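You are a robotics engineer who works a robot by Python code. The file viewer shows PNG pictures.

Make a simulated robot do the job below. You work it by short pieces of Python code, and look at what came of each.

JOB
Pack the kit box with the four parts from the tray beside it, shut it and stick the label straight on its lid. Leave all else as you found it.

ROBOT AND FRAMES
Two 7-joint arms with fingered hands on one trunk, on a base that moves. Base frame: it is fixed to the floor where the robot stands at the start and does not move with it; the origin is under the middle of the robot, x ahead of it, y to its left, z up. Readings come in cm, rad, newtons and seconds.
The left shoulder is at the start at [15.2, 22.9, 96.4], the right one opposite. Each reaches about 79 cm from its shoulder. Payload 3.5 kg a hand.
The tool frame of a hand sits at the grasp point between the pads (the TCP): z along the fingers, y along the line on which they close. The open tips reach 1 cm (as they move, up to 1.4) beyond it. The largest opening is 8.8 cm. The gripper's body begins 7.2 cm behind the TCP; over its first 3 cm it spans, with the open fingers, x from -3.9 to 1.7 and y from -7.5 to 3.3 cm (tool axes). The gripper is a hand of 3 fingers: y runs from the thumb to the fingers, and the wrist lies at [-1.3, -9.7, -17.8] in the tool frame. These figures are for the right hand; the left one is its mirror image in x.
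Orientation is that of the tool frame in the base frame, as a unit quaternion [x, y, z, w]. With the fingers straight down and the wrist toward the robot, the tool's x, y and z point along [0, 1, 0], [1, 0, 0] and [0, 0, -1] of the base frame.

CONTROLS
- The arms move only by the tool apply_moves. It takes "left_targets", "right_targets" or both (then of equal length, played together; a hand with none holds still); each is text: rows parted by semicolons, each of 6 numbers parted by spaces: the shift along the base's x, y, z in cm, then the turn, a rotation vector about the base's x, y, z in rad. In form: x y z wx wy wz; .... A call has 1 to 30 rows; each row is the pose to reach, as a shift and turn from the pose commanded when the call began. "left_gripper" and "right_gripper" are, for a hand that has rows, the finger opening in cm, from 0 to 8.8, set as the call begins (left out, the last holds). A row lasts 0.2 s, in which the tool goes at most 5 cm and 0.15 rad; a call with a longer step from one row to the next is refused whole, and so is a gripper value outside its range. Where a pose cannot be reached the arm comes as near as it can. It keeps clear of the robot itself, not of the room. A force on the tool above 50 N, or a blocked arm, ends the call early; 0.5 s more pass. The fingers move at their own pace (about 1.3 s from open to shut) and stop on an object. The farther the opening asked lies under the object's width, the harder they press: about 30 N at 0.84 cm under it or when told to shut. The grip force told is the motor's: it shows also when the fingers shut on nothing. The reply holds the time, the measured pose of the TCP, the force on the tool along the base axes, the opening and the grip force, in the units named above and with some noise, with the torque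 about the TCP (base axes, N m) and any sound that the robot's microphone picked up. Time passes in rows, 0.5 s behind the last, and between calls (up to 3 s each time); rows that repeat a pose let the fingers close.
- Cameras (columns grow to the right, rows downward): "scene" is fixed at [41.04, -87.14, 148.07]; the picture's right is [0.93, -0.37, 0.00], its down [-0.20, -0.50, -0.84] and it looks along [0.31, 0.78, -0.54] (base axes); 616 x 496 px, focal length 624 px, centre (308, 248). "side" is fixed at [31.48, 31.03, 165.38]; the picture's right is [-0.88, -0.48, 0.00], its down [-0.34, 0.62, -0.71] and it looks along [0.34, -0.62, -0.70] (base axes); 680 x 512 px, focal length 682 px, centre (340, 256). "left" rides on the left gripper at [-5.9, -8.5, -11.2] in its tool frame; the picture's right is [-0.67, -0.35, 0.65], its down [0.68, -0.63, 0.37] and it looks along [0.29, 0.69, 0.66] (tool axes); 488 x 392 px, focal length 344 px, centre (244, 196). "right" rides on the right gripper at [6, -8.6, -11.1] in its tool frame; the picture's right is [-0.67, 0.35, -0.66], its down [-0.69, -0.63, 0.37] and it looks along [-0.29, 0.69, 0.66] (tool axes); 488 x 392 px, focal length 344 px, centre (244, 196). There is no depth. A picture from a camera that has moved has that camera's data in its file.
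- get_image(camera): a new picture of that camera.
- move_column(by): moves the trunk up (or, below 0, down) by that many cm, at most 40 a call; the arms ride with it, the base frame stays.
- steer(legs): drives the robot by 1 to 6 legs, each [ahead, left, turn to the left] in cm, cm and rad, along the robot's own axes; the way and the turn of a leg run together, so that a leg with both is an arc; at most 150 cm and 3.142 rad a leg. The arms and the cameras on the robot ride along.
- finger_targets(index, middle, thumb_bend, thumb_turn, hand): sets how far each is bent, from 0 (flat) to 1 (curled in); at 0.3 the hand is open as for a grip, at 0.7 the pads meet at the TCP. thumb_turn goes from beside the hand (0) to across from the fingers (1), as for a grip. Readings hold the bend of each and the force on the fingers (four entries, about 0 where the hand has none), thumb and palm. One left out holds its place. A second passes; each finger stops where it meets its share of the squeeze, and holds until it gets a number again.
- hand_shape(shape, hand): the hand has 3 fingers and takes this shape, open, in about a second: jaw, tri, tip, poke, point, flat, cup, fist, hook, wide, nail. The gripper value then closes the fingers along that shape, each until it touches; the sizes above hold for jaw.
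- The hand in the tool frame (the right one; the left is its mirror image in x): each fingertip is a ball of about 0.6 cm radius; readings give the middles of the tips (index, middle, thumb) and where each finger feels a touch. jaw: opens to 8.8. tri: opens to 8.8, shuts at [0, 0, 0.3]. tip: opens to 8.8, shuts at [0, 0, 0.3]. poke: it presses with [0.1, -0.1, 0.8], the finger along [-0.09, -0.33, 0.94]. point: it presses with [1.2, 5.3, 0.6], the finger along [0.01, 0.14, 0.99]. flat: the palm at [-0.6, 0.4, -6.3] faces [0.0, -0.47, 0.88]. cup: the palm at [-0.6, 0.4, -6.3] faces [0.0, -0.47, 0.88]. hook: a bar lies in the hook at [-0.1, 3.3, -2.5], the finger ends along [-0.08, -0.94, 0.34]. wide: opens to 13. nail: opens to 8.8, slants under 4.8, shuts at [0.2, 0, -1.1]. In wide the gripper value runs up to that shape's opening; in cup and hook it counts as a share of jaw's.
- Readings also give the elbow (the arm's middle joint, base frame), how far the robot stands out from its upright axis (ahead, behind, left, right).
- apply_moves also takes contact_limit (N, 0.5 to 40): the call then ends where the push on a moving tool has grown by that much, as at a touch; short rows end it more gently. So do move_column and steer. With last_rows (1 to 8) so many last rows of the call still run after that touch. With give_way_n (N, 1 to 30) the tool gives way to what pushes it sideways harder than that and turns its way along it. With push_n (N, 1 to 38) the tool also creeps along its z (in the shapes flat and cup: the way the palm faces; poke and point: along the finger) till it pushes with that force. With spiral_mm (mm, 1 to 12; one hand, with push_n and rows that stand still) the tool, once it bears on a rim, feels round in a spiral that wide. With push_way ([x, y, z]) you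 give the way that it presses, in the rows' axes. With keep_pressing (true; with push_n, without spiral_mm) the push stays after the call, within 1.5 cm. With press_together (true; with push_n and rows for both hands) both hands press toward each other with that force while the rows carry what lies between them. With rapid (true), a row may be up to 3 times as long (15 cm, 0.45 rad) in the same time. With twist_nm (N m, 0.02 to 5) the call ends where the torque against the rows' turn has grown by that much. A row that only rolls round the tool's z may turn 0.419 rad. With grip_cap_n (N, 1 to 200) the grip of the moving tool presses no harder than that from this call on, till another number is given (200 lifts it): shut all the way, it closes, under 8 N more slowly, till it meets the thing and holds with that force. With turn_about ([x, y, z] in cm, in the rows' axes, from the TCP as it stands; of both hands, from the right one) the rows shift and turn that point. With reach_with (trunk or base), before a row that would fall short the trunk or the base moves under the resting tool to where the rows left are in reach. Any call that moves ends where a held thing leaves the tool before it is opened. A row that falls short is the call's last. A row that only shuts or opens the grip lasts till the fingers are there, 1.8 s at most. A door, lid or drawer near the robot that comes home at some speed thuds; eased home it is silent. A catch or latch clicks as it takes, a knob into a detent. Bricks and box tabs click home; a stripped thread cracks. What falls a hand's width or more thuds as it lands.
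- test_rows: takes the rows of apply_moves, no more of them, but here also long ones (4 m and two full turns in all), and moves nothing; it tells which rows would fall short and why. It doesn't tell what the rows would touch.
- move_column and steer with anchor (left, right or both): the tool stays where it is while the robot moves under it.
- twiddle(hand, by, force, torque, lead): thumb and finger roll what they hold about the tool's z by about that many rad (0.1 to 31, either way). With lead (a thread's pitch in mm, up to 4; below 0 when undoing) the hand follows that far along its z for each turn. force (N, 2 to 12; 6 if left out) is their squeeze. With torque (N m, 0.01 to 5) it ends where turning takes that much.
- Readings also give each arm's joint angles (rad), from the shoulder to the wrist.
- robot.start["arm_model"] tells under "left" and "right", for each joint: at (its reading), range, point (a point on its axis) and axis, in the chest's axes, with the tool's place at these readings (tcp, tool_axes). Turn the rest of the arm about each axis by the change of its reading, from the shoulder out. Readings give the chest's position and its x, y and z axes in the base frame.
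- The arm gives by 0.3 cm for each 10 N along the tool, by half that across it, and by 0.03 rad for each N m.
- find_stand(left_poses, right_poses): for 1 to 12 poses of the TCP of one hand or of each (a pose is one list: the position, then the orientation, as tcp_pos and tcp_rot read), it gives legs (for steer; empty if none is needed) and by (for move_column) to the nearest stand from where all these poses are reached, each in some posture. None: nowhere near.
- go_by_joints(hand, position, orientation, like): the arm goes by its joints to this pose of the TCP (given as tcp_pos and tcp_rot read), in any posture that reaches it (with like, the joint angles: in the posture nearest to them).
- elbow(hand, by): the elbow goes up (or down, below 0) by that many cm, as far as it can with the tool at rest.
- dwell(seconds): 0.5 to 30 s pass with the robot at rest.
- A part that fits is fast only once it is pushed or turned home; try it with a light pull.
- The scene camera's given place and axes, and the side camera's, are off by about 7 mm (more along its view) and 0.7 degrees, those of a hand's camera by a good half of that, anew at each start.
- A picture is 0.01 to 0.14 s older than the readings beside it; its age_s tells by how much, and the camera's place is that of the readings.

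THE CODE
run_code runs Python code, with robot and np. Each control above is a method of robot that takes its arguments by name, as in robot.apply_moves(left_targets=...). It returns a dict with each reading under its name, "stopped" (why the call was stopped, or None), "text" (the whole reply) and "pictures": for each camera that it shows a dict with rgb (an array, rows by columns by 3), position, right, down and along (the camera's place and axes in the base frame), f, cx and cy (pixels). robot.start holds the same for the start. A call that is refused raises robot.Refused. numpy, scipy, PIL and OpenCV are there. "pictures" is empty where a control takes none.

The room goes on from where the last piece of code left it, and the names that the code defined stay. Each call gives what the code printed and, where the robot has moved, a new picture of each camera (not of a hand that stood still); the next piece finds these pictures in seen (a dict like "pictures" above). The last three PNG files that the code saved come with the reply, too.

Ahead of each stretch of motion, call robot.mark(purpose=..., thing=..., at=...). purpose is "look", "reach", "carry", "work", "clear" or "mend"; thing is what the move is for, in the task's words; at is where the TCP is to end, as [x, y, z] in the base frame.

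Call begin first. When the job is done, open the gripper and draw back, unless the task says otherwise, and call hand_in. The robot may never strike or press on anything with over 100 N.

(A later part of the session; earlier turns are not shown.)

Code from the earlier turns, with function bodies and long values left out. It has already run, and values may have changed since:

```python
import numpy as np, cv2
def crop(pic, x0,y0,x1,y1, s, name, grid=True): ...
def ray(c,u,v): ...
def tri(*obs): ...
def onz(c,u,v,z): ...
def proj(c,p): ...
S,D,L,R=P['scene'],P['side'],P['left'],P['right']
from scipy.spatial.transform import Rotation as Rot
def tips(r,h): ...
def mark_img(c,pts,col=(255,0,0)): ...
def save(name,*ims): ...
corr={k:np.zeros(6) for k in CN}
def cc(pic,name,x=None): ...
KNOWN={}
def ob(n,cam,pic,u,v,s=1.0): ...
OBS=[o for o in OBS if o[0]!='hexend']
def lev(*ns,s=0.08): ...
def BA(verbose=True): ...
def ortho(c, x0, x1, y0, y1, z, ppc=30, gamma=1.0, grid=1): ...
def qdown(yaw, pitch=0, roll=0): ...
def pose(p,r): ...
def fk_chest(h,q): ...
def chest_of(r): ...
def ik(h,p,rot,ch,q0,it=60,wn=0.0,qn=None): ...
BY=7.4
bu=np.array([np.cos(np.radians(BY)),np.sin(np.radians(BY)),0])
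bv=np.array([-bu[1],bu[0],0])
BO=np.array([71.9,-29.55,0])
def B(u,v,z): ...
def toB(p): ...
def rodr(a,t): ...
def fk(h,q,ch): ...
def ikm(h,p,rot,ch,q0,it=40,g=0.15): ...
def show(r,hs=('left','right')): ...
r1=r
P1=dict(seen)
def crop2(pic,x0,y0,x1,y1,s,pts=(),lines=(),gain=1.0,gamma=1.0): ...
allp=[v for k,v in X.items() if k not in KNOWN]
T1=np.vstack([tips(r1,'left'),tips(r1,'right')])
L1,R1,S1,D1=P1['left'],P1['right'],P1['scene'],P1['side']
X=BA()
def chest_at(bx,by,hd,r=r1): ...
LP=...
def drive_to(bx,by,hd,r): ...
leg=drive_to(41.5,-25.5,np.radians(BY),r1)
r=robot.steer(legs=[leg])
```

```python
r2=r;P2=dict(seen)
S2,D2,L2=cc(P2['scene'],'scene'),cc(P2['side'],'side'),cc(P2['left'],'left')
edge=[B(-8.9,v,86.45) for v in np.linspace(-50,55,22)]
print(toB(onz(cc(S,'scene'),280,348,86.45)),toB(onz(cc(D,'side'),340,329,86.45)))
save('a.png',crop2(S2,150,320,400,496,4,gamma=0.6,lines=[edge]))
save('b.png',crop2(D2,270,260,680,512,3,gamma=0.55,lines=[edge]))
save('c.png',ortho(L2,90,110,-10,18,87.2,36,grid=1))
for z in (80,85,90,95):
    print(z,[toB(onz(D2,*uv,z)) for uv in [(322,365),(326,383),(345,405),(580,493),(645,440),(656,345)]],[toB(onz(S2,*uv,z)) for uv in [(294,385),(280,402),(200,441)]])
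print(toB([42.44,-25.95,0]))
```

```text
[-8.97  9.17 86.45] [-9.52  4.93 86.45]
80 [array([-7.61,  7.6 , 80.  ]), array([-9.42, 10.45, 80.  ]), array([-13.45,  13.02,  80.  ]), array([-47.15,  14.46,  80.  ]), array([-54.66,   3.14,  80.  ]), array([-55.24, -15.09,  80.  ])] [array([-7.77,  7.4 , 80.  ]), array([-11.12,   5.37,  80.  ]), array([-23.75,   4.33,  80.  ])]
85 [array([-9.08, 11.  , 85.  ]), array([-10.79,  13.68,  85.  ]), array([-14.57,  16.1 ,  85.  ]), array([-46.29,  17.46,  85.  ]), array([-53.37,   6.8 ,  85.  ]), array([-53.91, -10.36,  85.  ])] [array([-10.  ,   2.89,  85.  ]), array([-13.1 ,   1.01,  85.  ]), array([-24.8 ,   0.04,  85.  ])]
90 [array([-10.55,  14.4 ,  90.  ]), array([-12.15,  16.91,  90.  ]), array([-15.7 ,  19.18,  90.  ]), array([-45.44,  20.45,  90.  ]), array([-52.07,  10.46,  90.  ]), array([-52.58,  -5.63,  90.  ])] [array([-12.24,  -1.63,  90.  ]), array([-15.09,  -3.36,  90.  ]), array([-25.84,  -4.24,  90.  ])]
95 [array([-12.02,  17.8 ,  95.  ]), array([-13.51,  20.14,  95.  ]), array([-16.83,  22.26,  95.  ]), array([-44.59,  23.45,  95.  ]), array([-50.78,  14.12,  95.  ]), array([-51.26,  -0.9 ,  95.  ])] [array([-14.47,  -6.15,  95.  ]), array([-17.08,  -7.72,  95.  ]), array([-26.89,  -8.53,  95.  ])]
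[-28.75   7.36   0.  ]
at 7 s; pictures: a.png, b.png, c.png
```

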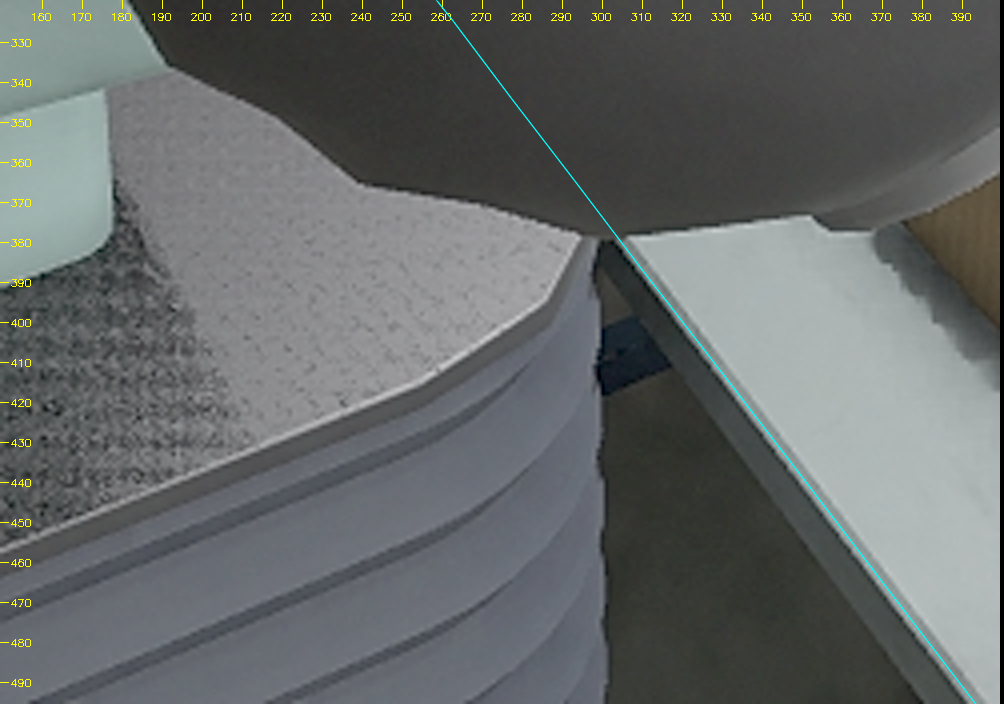

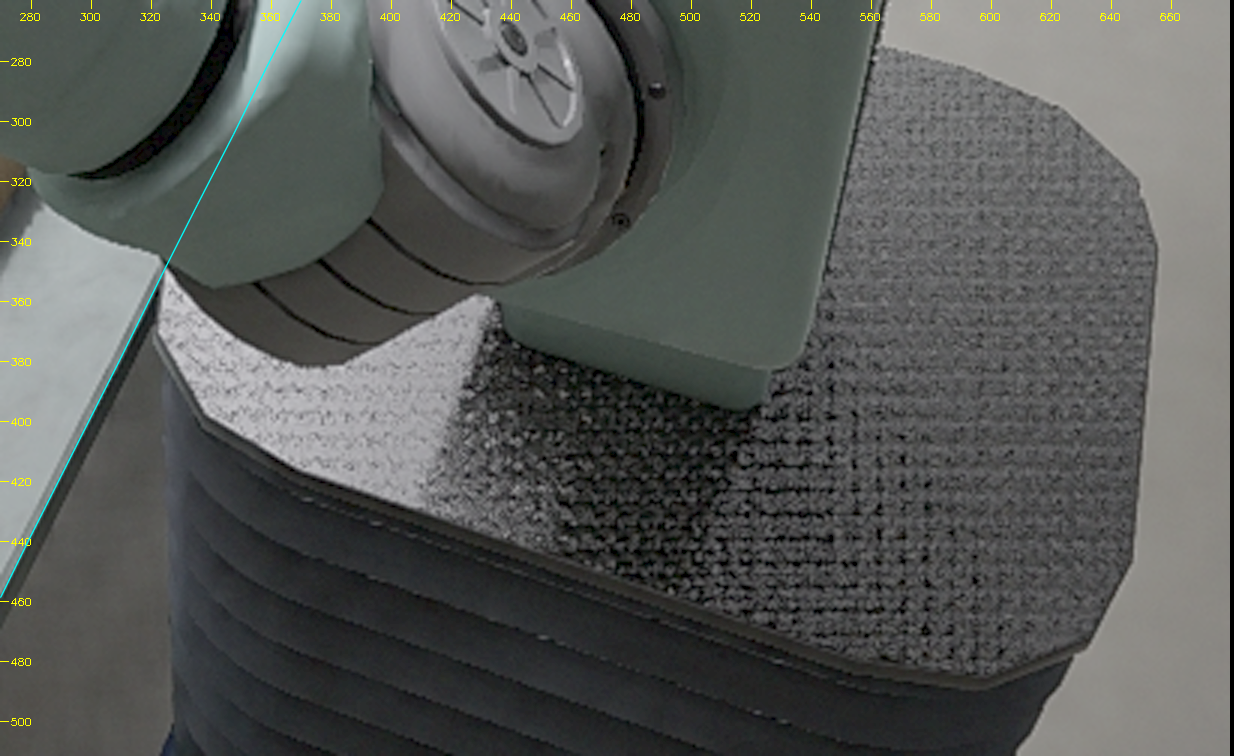

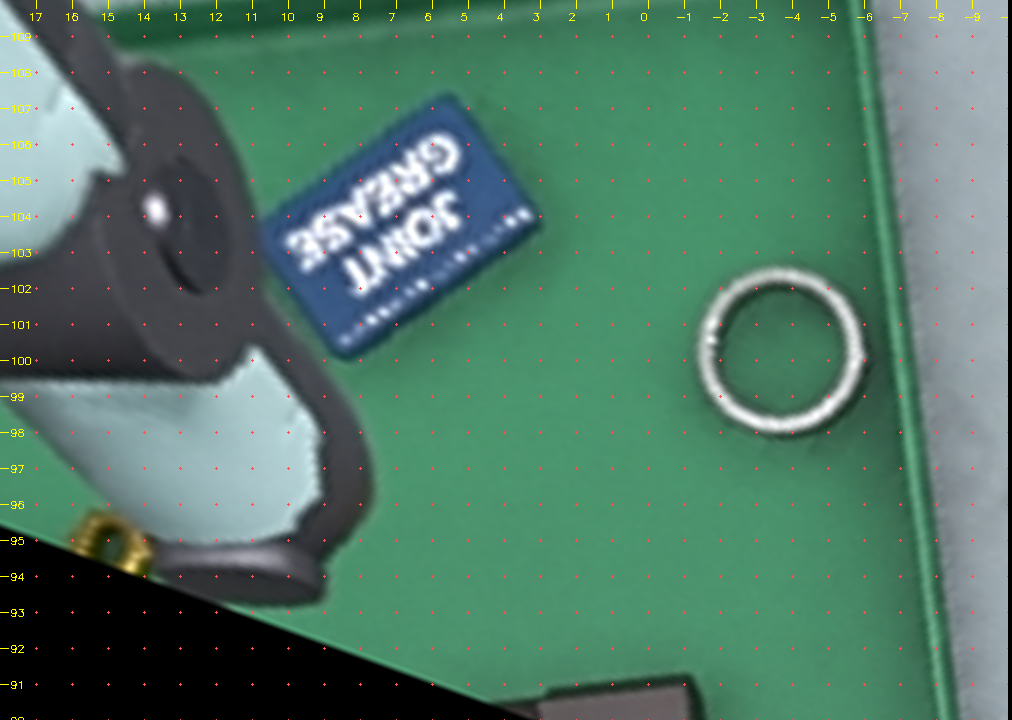

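```python
from scipy.spatial.transform import Slerp
from scipy.interpolate import CubicSpline, PchipInterpolator
CMD={};LAST={}
def sync(r,hs=('left','right')):
    for h in hs: CMD[h]=(np.array(r[h+'_tcp_pos'],float),Rot.from_quat(r[h+'_tcp_rot']))
sync(r2);LAST['r']=r2
def path(h,wps,v=4.0,w=0.13,ease=True,start=None,n=None):
    """smooth path through waypoints [(pos,rot)], as a list of poses, one per row"""
    p0,r0=start or CMD[h]
    ps=np.array([p0]+[np.array(a,float) for a,b in wps]);rs=[r0]
    for a,b in wps: rs.append(b if b is not None else rs[-1])
    d=[max(np.linalg.norm(ps[i+1]-ps[i])/v,(rs[i+1]*rs[i].inv()).magnitude()/w,1e-3) for i in range(len(ps)-1)]
    t=np.r_[0,np.cumsum(d)];f=PchipInterpolator(t,ps);sl=Slerp(t,Rot.concatenate(rs))
    tt=np.linspace(0,t[-1],400);pp=f(tt);rr=sl(tt)
    ds=np.maximum(np.linalg.norm(np.diff(pp,axis=0),axis=1)/v,(rr[1:]*rr[:-1].inv()).magnitude()/w)+1e-9
    s=np.r_[0,np.cumsum(ds)]
    if n is None: n=max(1,int(np.ceil(s[-1]+(1.6 if ease and s[-1]>1.5 else 0))))
    k=np.ones(n)
    if ease and n>=4: k[0]=0.55;k[-1]=0.3;k[-2]=0.65
    ss=np.cumsum(k)/k.sum()*s[-1];ti=np.clip(np.interp(ss,s,tt),0,t[-1])
    return [(f(x),sl(x)) for x in ti]
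def rows(h,poses):
    p0,r0=CMD[h]
    return '; '.join(' '.join('%.4f'%x for x in np.r_[p-p0,(r_*r0.inv()).as_rotvec()]) for p,r_ in poses)
def pad(a,n): return list(a)+[a[-1]]*(n-len(a))
def test(left=None,right=None):
    kw={}
    n=max(len(left or []),len(right or []))
    if left: kw['left_targets']=rows('left',pad(left,n))
    if right: kw['right_targets']=rows('right',pad(right,n))
    r=robot.test_rows(**kw);print('test:',r['text'] if isinstance(r,dict) else r)
def run(left=None,right=None,lg=None,rg=None,quiet=False,**kw):
    n=max(len(left or []),len(right or []));hs=[]
    if left: kw['left_targets']=rows('left',pad(left,n));hs.append('left')
    if right: kw['right_targets']=rows('right',pad(right,n));hs.append('right')
    if lg is not None: kw['left_gripper']=lg
    if rg is not None: kw['right_gripper']=rg
    r=robot.apply_moves(**kw);LAST['r']=r
    for h,a in (('left',left),('right',right)):
        if a:
            e=np.linalg.norm(np.array(r[h+'_tcp_pos'])-a[-1][0]);er=(Rot.from_quat(r[h+'_tcp_rot'])*a[-1][1].inv()).magnitude()
            if r['stopped'] or 'push_n' in kw or 'give_way_n' in kw or e>1.0: sync(r,[h]);print(h,'resync; off by %.2f cm %.3f rad'%(e,er))
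            else: CMD[h]=(np.array(a[-1][0],float),a[-1][1])
    if not quiet: show(r,hs)
    return r
def hold(h,n=1): return [CMD[h]]*n
def mk(purpose,thing,at): robot.mark(purpose=purpose,thing=thing,at=[round(float(a),1) for a in at])
qr=qdown(4.7)
pl=path('left',[([89.2,3.0,119],qdown(6)),([88.8,8.2,103],qr),([88.8,8.2,95],qr)])
print(len(pl));test(left=pl)
mk('reach','tie rod end',[88.8,8.2,88.3])
r=run(left=pl,lg=4.6);print(r['left_fingertips'])
```

```text
14
test: every row is in reach
left fingertips at the last pose, as now bent (base frame): [[93.6, 8.3, 94.9], [93.5, 9.7, 94.8], [83.6, 8.0, 95.0]]
t 10.9 stopped: None
left [88.58  8.33 94.99] B [21.42 35.42 94.99] rot [0.678, 0.735, -0.001, 0.001] F [0.6, 0.6, -0.7] gap 4.69 grip 0.1 
   q [ 1.42  1.37 -1.7   1.98  1.05 -0.89  1.54] el [58.84, 24.55, 126.42] ff [0.1, 0.0, 0.0, 0.1, 0.0, 0.2]
  > left joints allow a turn about the tool's z of: [0.349, -1.222]
[[-0.5, 2.82, 0.4], [0.92, 2.89, 0.31], [0.01, -3.04, 0.25]]
at 11 s; pictures: scene, left, side
```

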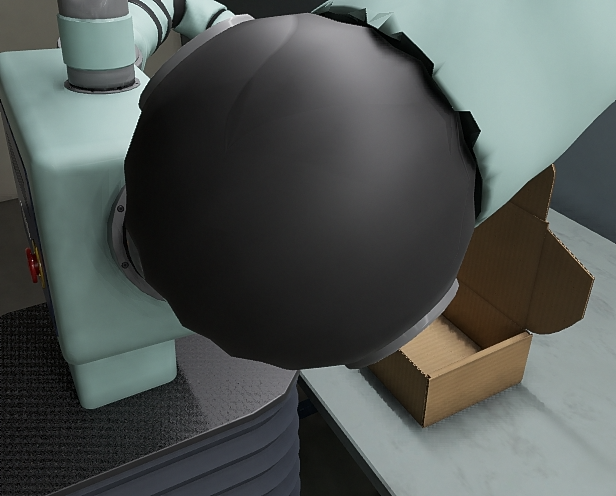

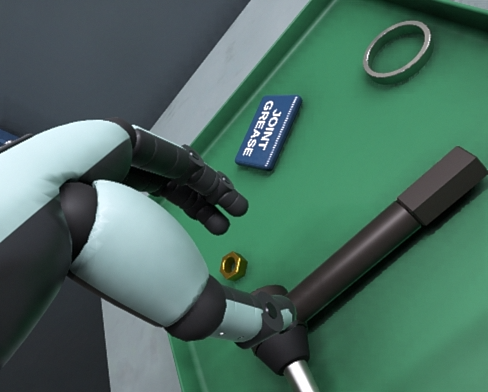

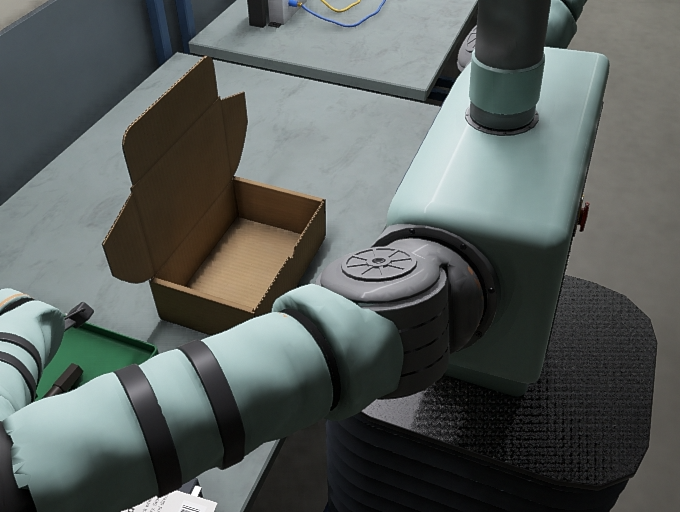

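```python
r3=r;P3=dict(seen);print(r3['text'])
L3=P3['left'];L3c=cc(L3,'left')
allp=[v for k,v in X.items() if k not in KNOWN]
save('a.png',crop2(L3c,200,0,488,300,4,allp+list(tips(r3,'left')),gamma=0.8))
save('b.png',ortho(L3c,82,96,-4,18,88.3,40,grid=1,gamma=0.7))
save('c.png',crop2(cc(P2['left'],'left'),270,270,400,392,7,allp,gamma=0.8))
```

```text
time_s: 10.9
left_tcp_pos: [88.58, 8.33, 94.99]
left_tcp_rot: [0.678, 0.735, -0.001, 0.001]
left_force: [0.6, 0.6, -0.7]
left_wrist_torque: [0.02, -0.03, -0.01]
left_finger_gap: 4.69
left_grasp_force: 0.1
left_shape: jaw
left_bend: [0.49, 0.49, 0.48, 1.0]
left_finger forces: [0.1, 0.0, 0.0, 0.1, 0.0, 0.2]
left_fingertips: [[-0.5, 2.82, 0.4], [0.92, 2.89, 0.31], [0.01, -3.04, 0.25]]
left_joint angles: [1.422, 1.374, -1.695, 1.984, 1.052, -0.892, 1.545]
left_elbow: [58.84, 24.55, 126.42]
right_tcp_pos: [81.4, -59.94, 128.55]
right_tcp_rot: [0.665, 0.747, 0.001, 0.0]
right_force: [1.0, -0.1, 0.0]
right_wrist_torque: [-0.03, -0.03, -0.02]
right_finger_gap: 8.76
right_grasp_force: 0.1
right_shape: jaw
right_bend: [0.3, 0.3, 0.3, 0.97]
right_finger forces: [0.1, 0.1, 0.0, 0.1, 0.1, 0.0]
right_fingertips: [[0.44, 4.95, 0.16], [-0.88, 4.99, 0.25], [-0.03, -4.98, 0.09]]
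right_joint angles: [0.923, 2.309, -0.421, 2.053, 2.491, -1.346, 0.777]
right_elbow: [46.04, -73.24, 139.41]
left joints allow a turn about the tool's z of: [0.349, -1.222]
trunk travel left (down, up): [-28.9, 16.5]
robot x, y, heading: [42.43, -25.95, 0.118]
stands out: [55.7, 25.9, 56.0, 55.2]
chest position: [41.66, -26.0, 121.65]
chest axes: [[0.9906, 0.1161, -0.0729], [-0.1164, 0.9932, 0.0002], [0.0725, 0.0083, 0.9973]]
at 11 s; pictures: a.png, b.png, c.png
```

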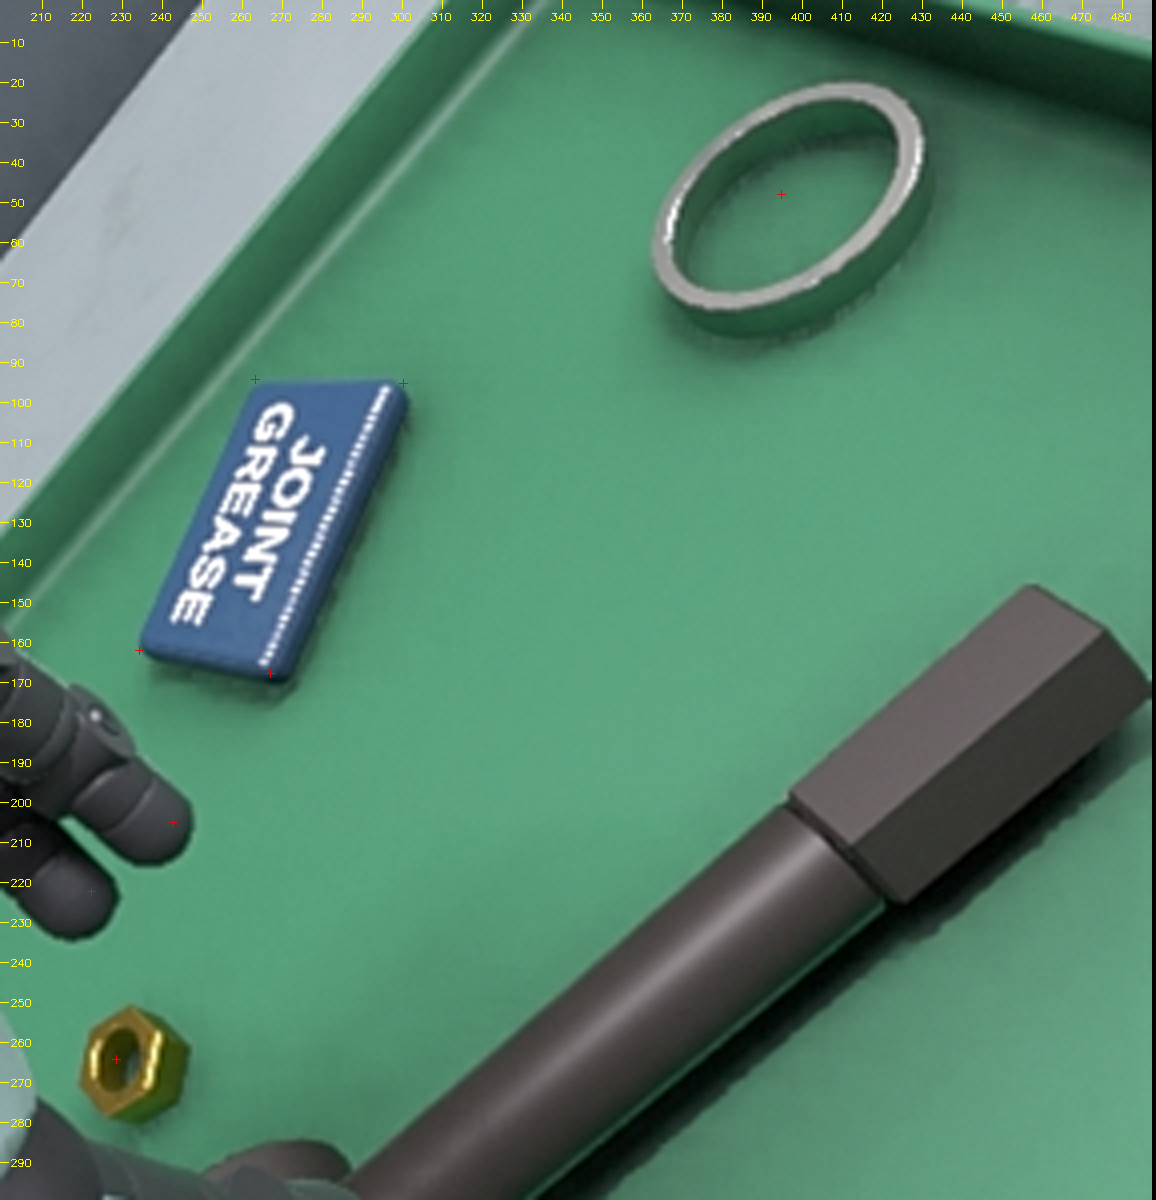

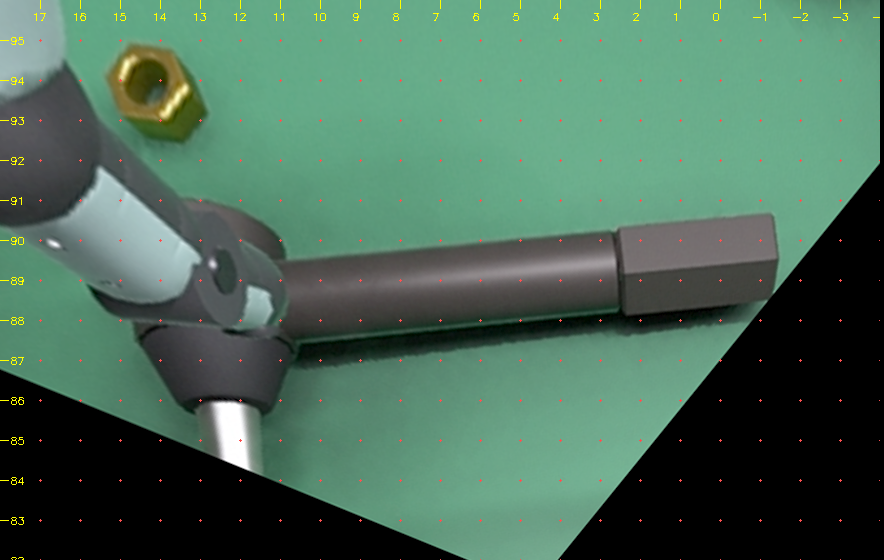

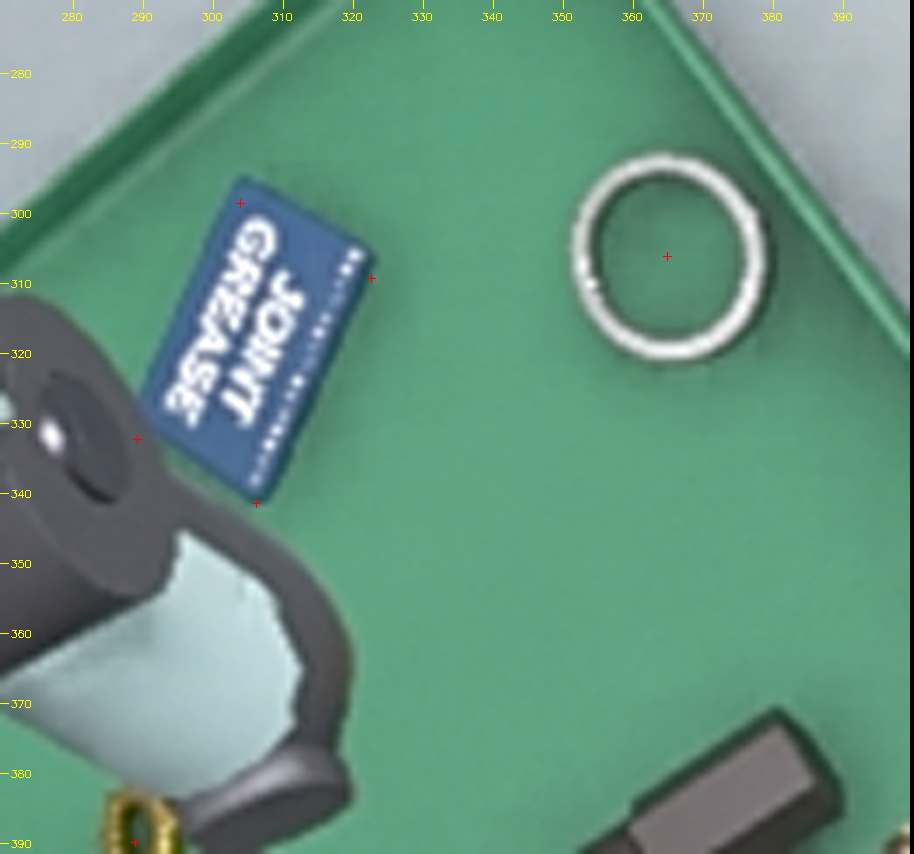

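```python
mk('reach','tie rod end',[88.85,8.1,88.2])
r=run(left=path('left',[([88.85,8.1,88.2],qr)],v=3.0),quiet=True);show(r,['left'])
if not r['stopped'] and abs(r['left_force'][2])<4:
    r=run(left=hold('left'),lg=0.0);print(r['left_fingertips'])
    if r['left_finger_gap']>1.0:
        mk('carry','tie rod end',B(9.5,2.5,88.6))
        r=run(left=path('left',[([88.6,8.1,92],qr),([86,7.0,100],qr)],v=3.0));print(r['left_wrist_torque'])
```

```text
t 12.1 stopped: None
left [88.69  8.32 88.3 ] B [21.53 35.39 88.3 ] rot [0.678, 0.735, -0.002, 0.0] F [-1.1, -0.4, -0.7] gap 4.69 grip 0.0 
   q [ 1.25  1.26 -1.67  1.88  0.84 -0.83  1.64] el [60.41, 24.16, 121.98] ff [0.1, 0.0, 0.0, 0.0, 0.1, 0.0]
  > left joints allow a turn about the tool's z of: [0.524, -1.222]
t 14.3 stopped: None
left [88.72  8.28 88.36] B [21.55 35.35 88.36] rot [0.678, 0.735, -0.001, 0.001] F [0.7, 1.0, 2.1] gap 1.01 grip 29.6 
   q [ 1.25  1.26 -1.67  1.88  0.84 -0.84  1.64] el [60.41, 24.16, 121.98] ff [19.2, 9.5, 0.0, 0.0, 28.4, 0.1]
  > left_mean force: [0.17, 0.04, 0.32]
  > left_touch: [[-0.49, 0.89, 0.36], [0.91, 0.77, 0.45], [-0.06, -1.0, 0.3]]
  > right_mean force: [0.09, 0.11, 0.2]
  > left joints allow a turn about the tool's z of: [0.524, -1.222]
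[[-0.43, 1.1, 0.33], [0.85, 1.23, 0.31], [-0.11, -1.32, 0.22]]
t 16.0 stopped: None
left [ 85.79   7.16 100.04] B [ 18.5   34.62 100.04] rot [0.678, 0.735, -0.001, 0.001] F [0.8, 0.4, -3.3] gap 0.92 grip 29.9 
   q [ 1.51  1.49 -1.66  2.16  1.19 -1.02  1.56] el [56.08, 25.48, 129.08] ff [17.4, 8.6, 0.0, 0.0, 26.3, 0.0]
  > left_touch: [[-0.47, 0.76, 0.43], [0.9, 0.79, 0.33], [-0.04, -0.99, 0.29]]
  > left joints allow a turn about the tool's z of: [0.349, -1.222]
[-0.01, 0.0, -0.02]
at 16 s; pictures: scene, left, side
```

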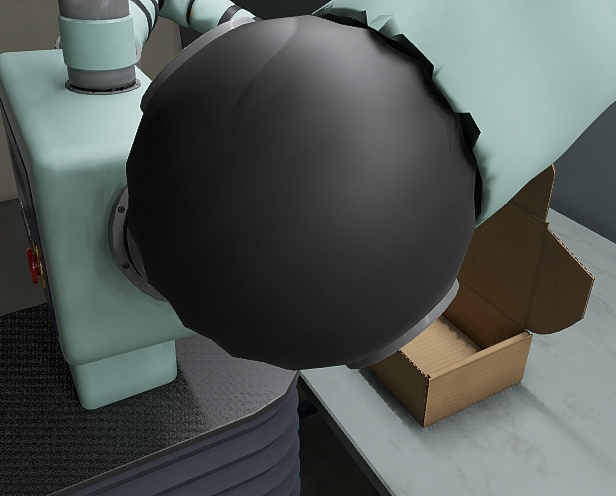

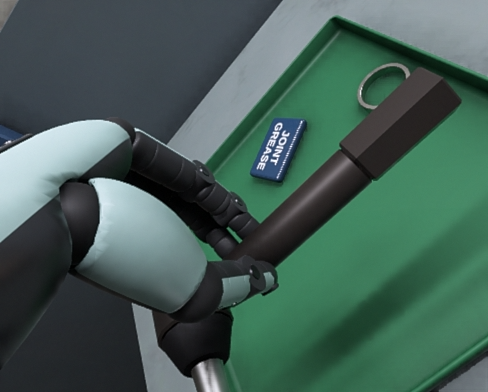

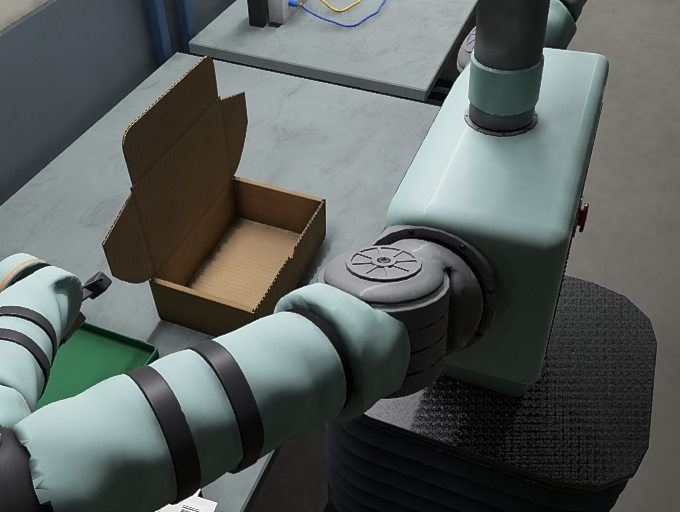

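```python
qb=qdown(BY)
pl=path('left',[(B(11.5,29,100.7),qdown(5.5)),(B(10,15,101),qb),(B(10.3,3.0,99),qb),(B(10.9,1.6,94),qb),(B(11.0,1.6,89.3),qb)],v=3.6)
print(len(pl));test(left=pl)
r=run(left=pl)
if not r['stopped']:
    r=run(left=path('left',[(B(11.0,1.6,87.8),qb)],v=0.4,ease=False),contact_limit=3.0)
```

```text
15
test: every row is in reach
left fingertips at the last pose, as now bent (base frame): [[83.6, -26.7, 89.1], [83.4, -25.3, 89.1], [81.2, -26.6, 89.2]]
t 19.3 stopped: None
left [ 82.6  -26.47  89.37] B [11.01  1.68 89.37] rot [0.66, 0.751, -0.002, 0.001] F [0.8, 0.3, -3.9] gap 0.95 grip 29.9 
   q [ 1.58  0.32 -1.75  1.84  1.26 -1.68  2.61] el [74.92, -0.74, 120.27] ff [16.9, 8.3, 0.0, 0.1, 25.6, 0.1]
  > left_touch: [[-0.5, 0.84, 0.4], [0.87, 0.83, 0.44], [-0.14, -0.87, 0.32]]
  > left joints allow a turn about the tool's z of: [2.967, -0.349]
left resync; off by 0.97 cm 0.004 rad
t 20.6 stopped: stopped in row 4 (left hand): the force on the tool changed by as much as was asked; the commanded pose now lies on the row's line, as far along as the tool got
left [ 82.59 -26.35  88.75] B [11.01  1.8  88.75] rot [0.66, 0.751, -0.002, 0.001] F [0.6, 0.6, 0.4] gap 0.49 grip 27.3 
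   q [ 1.57  0.31 -1.76  1.83  1.24 -1.67  2.6 ] el [74.82, -0.72, 119.88] ff [0.1, 0.1, 0.0, 0.0, 0.0, 0.0]
  > left joints allow a turn about the tool's z of: [3.142, -0.349]
  > stopped in row 4 (left hand): the force on the tool changed by as much as was asked; the commanded pose now lies on the row's line, as far along as the tool got
at 21 s; pictures: scene, left, side
```

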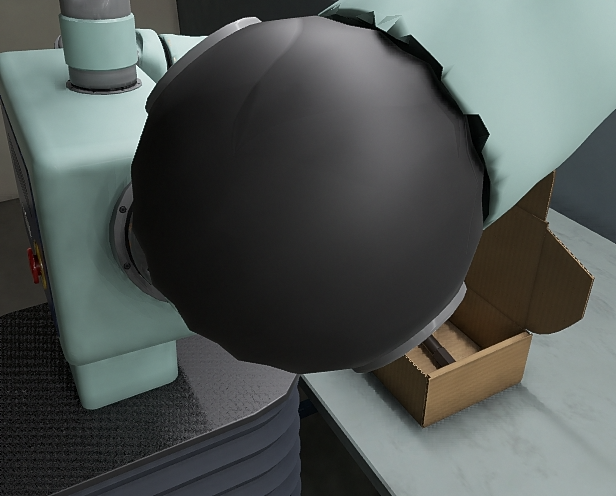

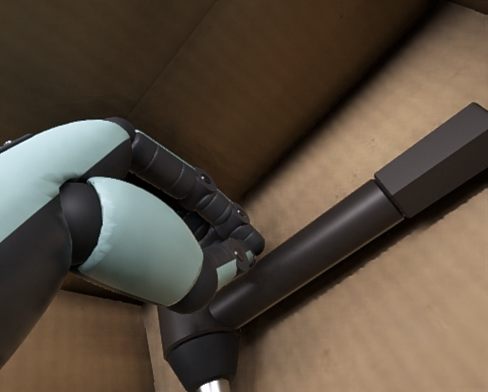

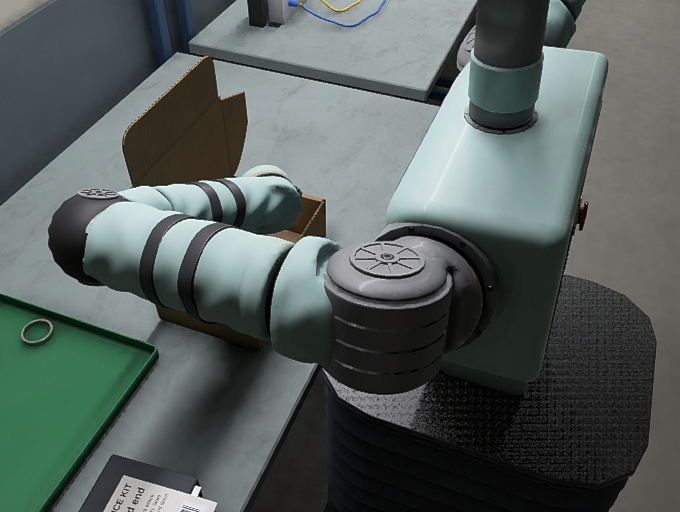

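```python
r4=r;P4=dict(seen);print(r4['text'])
def orthoB(c,u0,u1,v0,v1,z,ppc=30,gamma=1.0,grid=1,lines=()):
    c2=dict(c);A=np.array([bu,bv,[0,0,1]])
    c2['position']=A@(c['position']-BO)
    for k in('right','down','along'): c2[k]=A@c[k]
    im=ortho(c2,u0,u1,v0,v1,z,ppc,gamma,grid)
    for ln in lines:
        for a,b in zip(ln[:-1],ln[1:]): cv2.line(im,(int((v1-a[1])*ppc),int((u1-a[0])*ppc)),(int((v1-b[1])*ppc),int((u1-b[0])*ppc)),(0,255,255),1,cv2.LINE_AA)
    return im
L4=cc(P4['left'],'left')
save('a.png',orthoB(L4,0,18,-14,14,88.2,36,gamma=0.6))
save('b.png',orthoB(L4,0,18,-14,14,86.8,36,gamma=0.6,lines=[[(0.3,11.7),(16.1,11.7),(16.1,-11.7),(0.3,-11.7),(0.3,11.7)]]))
save('c.png',crop2(cc(P4['scene'],'scene'),370,280,560,440,5,[X[k] for k in('FRt','BRt','FRb')],gamma=0.7))
```

```text
time_s: 20.6
left_tcp_pos: [82.59, -26.35, 88.75]
left_tcp_rot: [0.66, 0.751, -0.002, 0.001]
left_force: [0.6, 0.6, 0.4]
left_wrist_torque: [-0.01, -0.01, -0.01]
left_finger_gap: 0.49
left_grasp_force: 27.3
left_shape: jaw
left_bend: [0.72, 0.72, 0.68, 1.0]
left_finger forces: [0.1, 0.1, 0.0, 0.0, 0.0, 0.0]
left_fingertips: [[-0.43, 0.34, 0.23], [0.85, 0.31, -0.06], [0.1, 0.0, -0.2]]
left_joint angles: [1.566, 0.312, -1.759, 1.831, 1.241, -1.669, 2.599]
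left_elbow: [74.82, -0.72, 119.88]
right_tcp_pos: [81.66, -60.23, 128.47]
right_tcp_rot: [0.665, 0.747, 0.001, -0.001]
right_force: [0.4, 0.7, -0.1]
right_wrist_torque: [-0.02, 0.0, 0.01]
right_finger_gap: 8.76
right_grasp_force: 0.1
right_shape: jaw
right_bend: [0.3, 0.3, 0.3, 0.97]
right_finger forces: [0.0, 0.0, 0.0, 0.0, 0.0, 0.1]
right_fingertips: [[0.44, 4.95, 0.16], [-0.88, 4.99, 0.25], [-0.03, -4.98, 0.09]]
right_joint angles: [0.923, 2.311, -0.419, 2.054, 2.492, -1.346, 0.78]
right_elbow: [46.11, -73.21, 139.48]
left joints allow a turn about the tool's z of: [3.142, -0.349]
trunk travel left (down, up): [-29.2, 16.2]
robot x, y, heading: [42.44, -25.95, 0.118]
stands out: [44.0, 25.9, 30.1, 55.4]
chest position: [41.86, -26.07, 121.69]
chest axes: [[0.9905, 0.1163, -0.0738], [-0.1165, 0.9932, 0.0016], [0.0734, 0.007, 0.9973]]
stopped in row 4 (left hand): the force on the tool changed by as much as was asked; the commanded pose now lies on the row's line, as far along as the tool got
at 21 s; pictures: a.png, b.png, c.png
```

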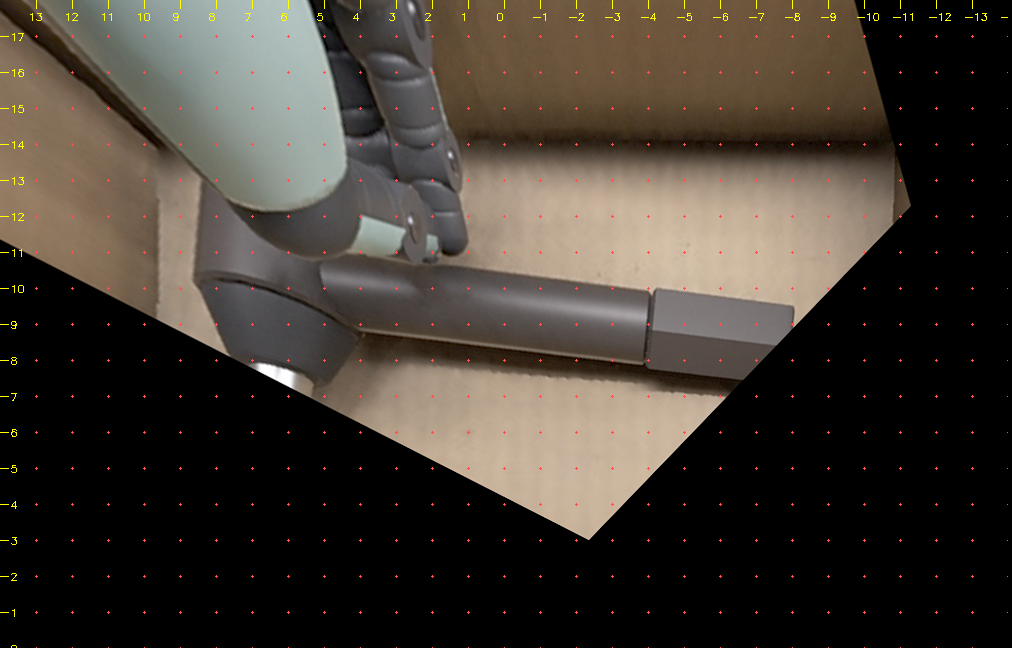

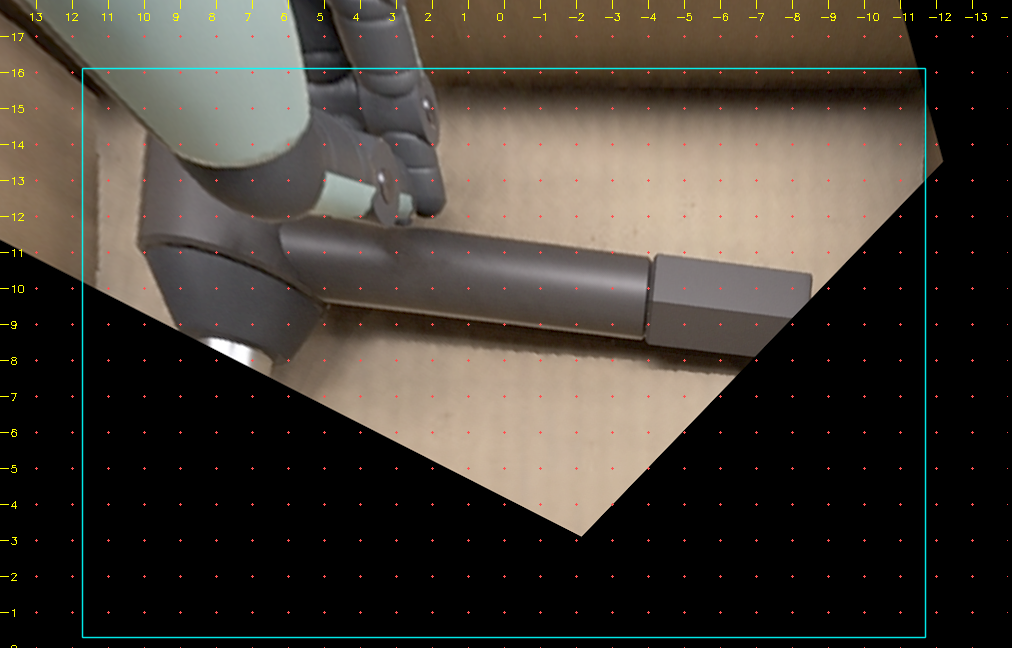

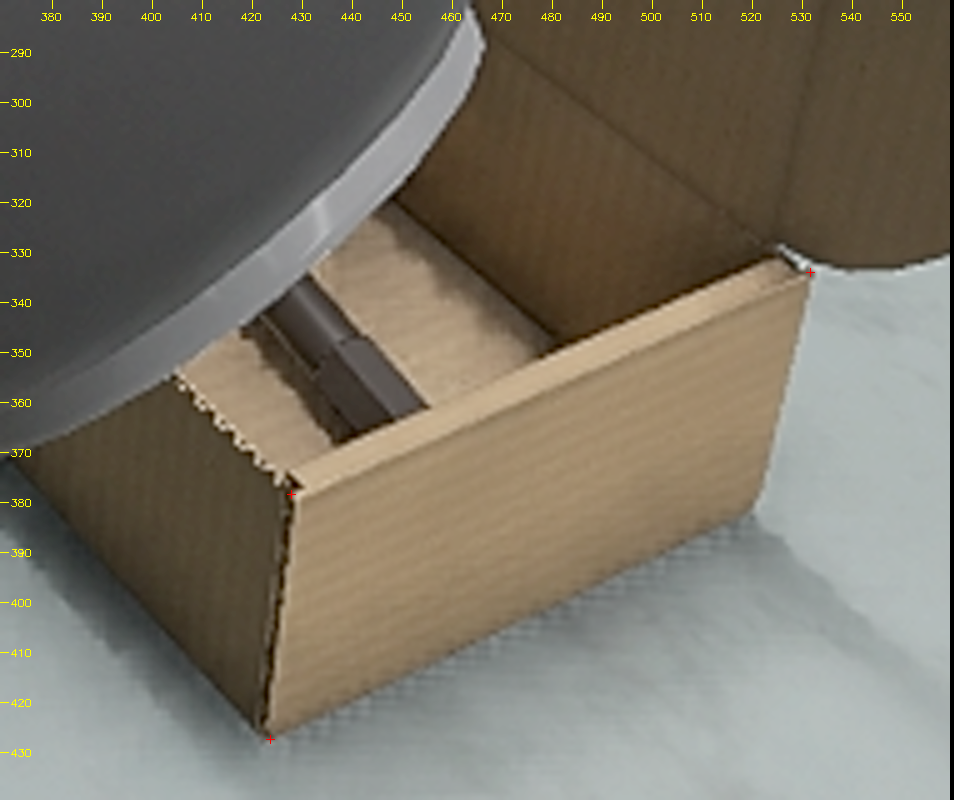

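```python
OBS=[o for o in OBS if not o[0].startswith('sa')]
ob('nut','left',L3,229.3,264,1.0);ob('nut','left',P2['left'],289.5,390,1.5)
ob('ring','left',P2['left'],365.3,306.3,0.7)
X=BA(False);print(X['nut'],X['ring'],X['FLb'],X['FLt'],corr)
L3c=cc(L3,'left');L2c=cc(P2['left'],'left')
zn=X['nut'][2]
save('a.png',ortho(L3c,92,98,12,18,zn,90,grid=0.5),ortho(L3c,92,98,12,18,86.7,90,grid=0.5))
save('b.png',ortho(L3c,97,104,-7.5,0,X['ring'][2],70,grid=1),ortho(L2c,97,104,-7.5,0,X['ring'][2],70,grid=1),ortho(L3c,97,104,-7.5,0,86.7,70,grid=1))
save('c.png',ortho(L3c,98,109,2,12,87.3,50,grid=1),ortho(L2c,98,109,2,12,87.3,50,grid=1))
```

```text
[94.49 14.77 87.64] [100.2   -3.75  87.18] [ 70.24 -17.02  86.45] [ 70.19 -16.85  94.69] {'scene': array([ 0.  , -0.01,  0.01,  0.26,  0.74,  0.36]), 'side': array([ 0.01,  0.  , -0.  ,  0.23,  0.38, -0.02]), 'left': array([ 0.  , -0.  , -0.  ,  0.22,  0.39,  0.19]), 'right': array([ 0.01,  0.  , -0.  ,  0.55, -0.02, -0.28])}
at 21 s; pictures: a.png, b.png, c.png
```

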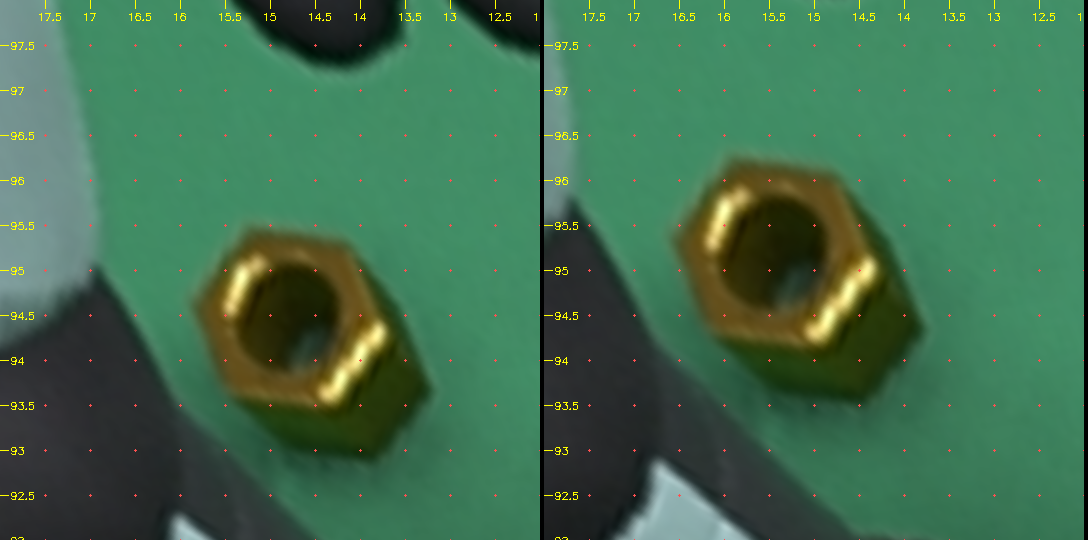

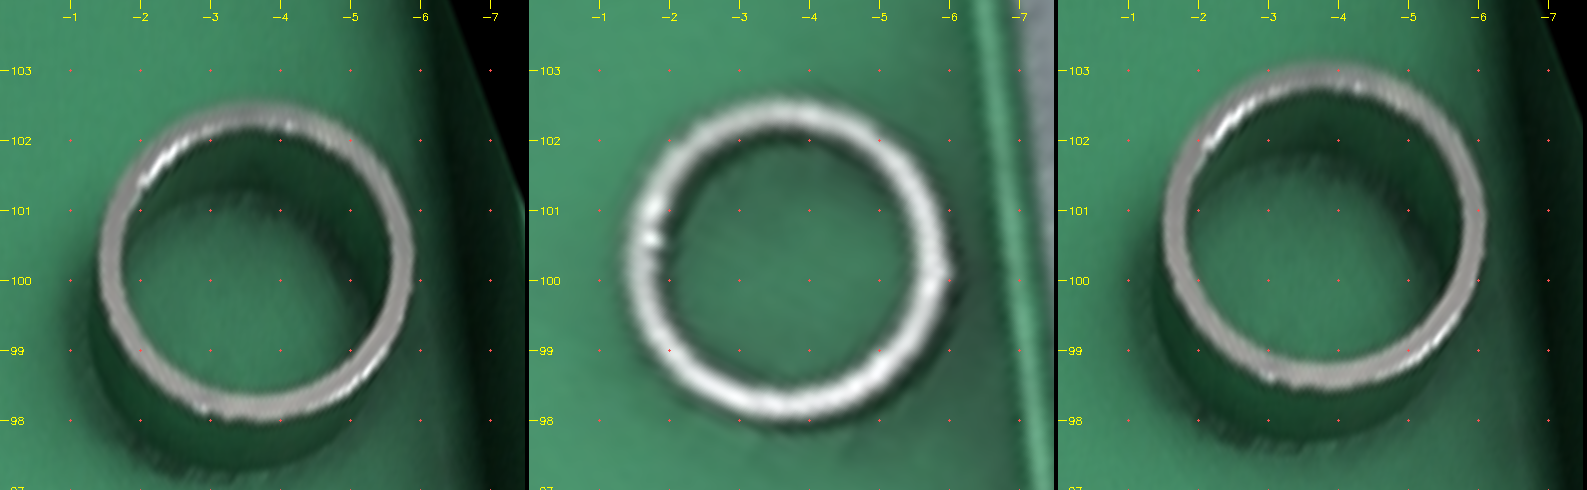

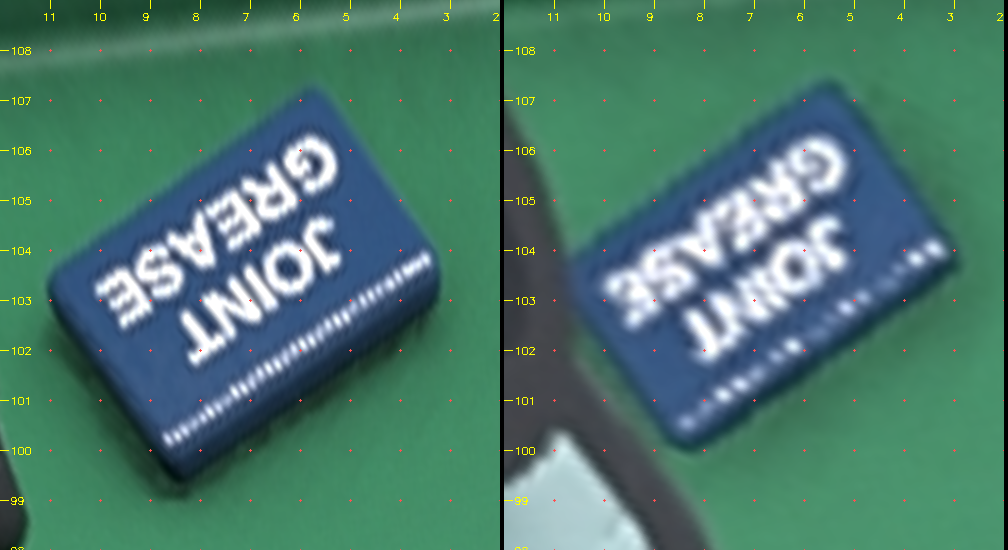

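```python
qn=qdown(-8)
mk('clear','tie rod end',B(10,3,99))
pl=path('left',[(B(10.8,1.8,94),qb),(B(10,5,99.5),qb),(B(10.5,22,100),qdown(2)),([88.5,7,98],qdown(-4)),([94.6,14.7,92.5],qn)],v=4.2)
print(len(pl));test(left=pl)
mk('reach','nut',[94.6,14.7,87.0])
r=run(left=pl,quiet=True)
r=robot.hand_shape(shape='nail',hand='left');show(r,['left']);print(r['left_fingertips'])
```

```text
16
test: every row is in reach
left fingertips at the last pose, as now bent (base frame): [[94.7, 14.2, 92.3], [94.8, 15.5, 92.5], [94.5, 14.8, 92.7]]
t 26.1 stopped: None
left [94.39 14.69 92.44] B [28.   40.97 92.44] rot [0.755, 0.656, 0.004, 0.002] F [0.1, 0.9, -0.7] gap 7.83 grip 0.1 
   q [ 1.38  1.28 -1.73  1.54  1.47 -0.48  0.65] el [60.7, 23.88, 124.55] ff [0.0, 0.0, 0.0, 0.0, 0.0, 0.0]
[[-0.11, 4.4, 0.39], [0.74, -0.45, -3.76], [0.13, -4.32, 0.29]]
at 26 s; pictures: scene, left, side
```

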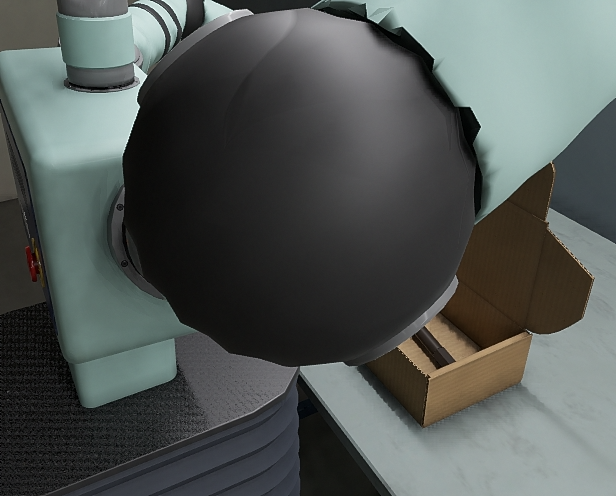

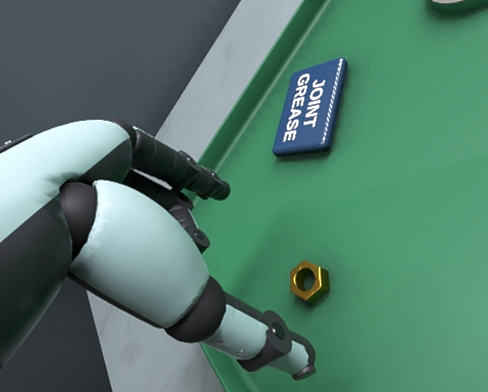

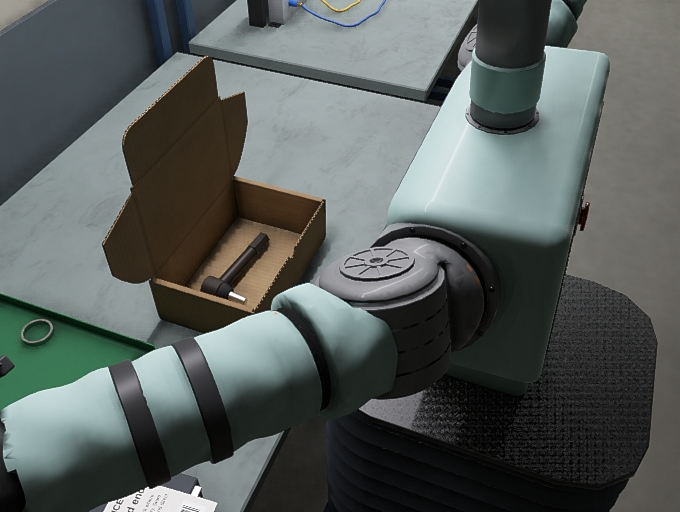

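```python
P5=dict(seen);L5=cc(P5['left'],'left');print(onz(L5,306.5,280,87.6))
r=run(left=path('left',[([94.65,14.75,89.0],qn)],v=1.0),lg=2.9);print(r['left_fingertips'],tips(r,'left'))
```

```text
[94.44 14.9  87.6 ]
t 28.0 stopped: None
left [94.47 14.6  89.03] B [28.07 40.88 89.03] rot [0.755, 0.656, 0.002, 0.001] F [-0.3, 0.0, -0.4] gap 2.59 grip 0.2 
   q [ 1.32  1.22 -1.76  1.48  1.38 -0.41  0.69] el [61.62, 23.17, 122.78] ff [0.0, 0.0, 0.0, 0.0, 0.1, 0.0]
  > left joints allow a turn about the tool's z of: [0.0, 0.0]
[[-0.17, 1.53, -1.2], [0.73, -0.3, -4.05], [-0.08, -1.79, -1.22]] [[95.96 14.22 90.24]
 [94.26 15.36 93.08]
 [92.68 14.77 90.24]]
at 28 s; pictures: scene, left, side
```

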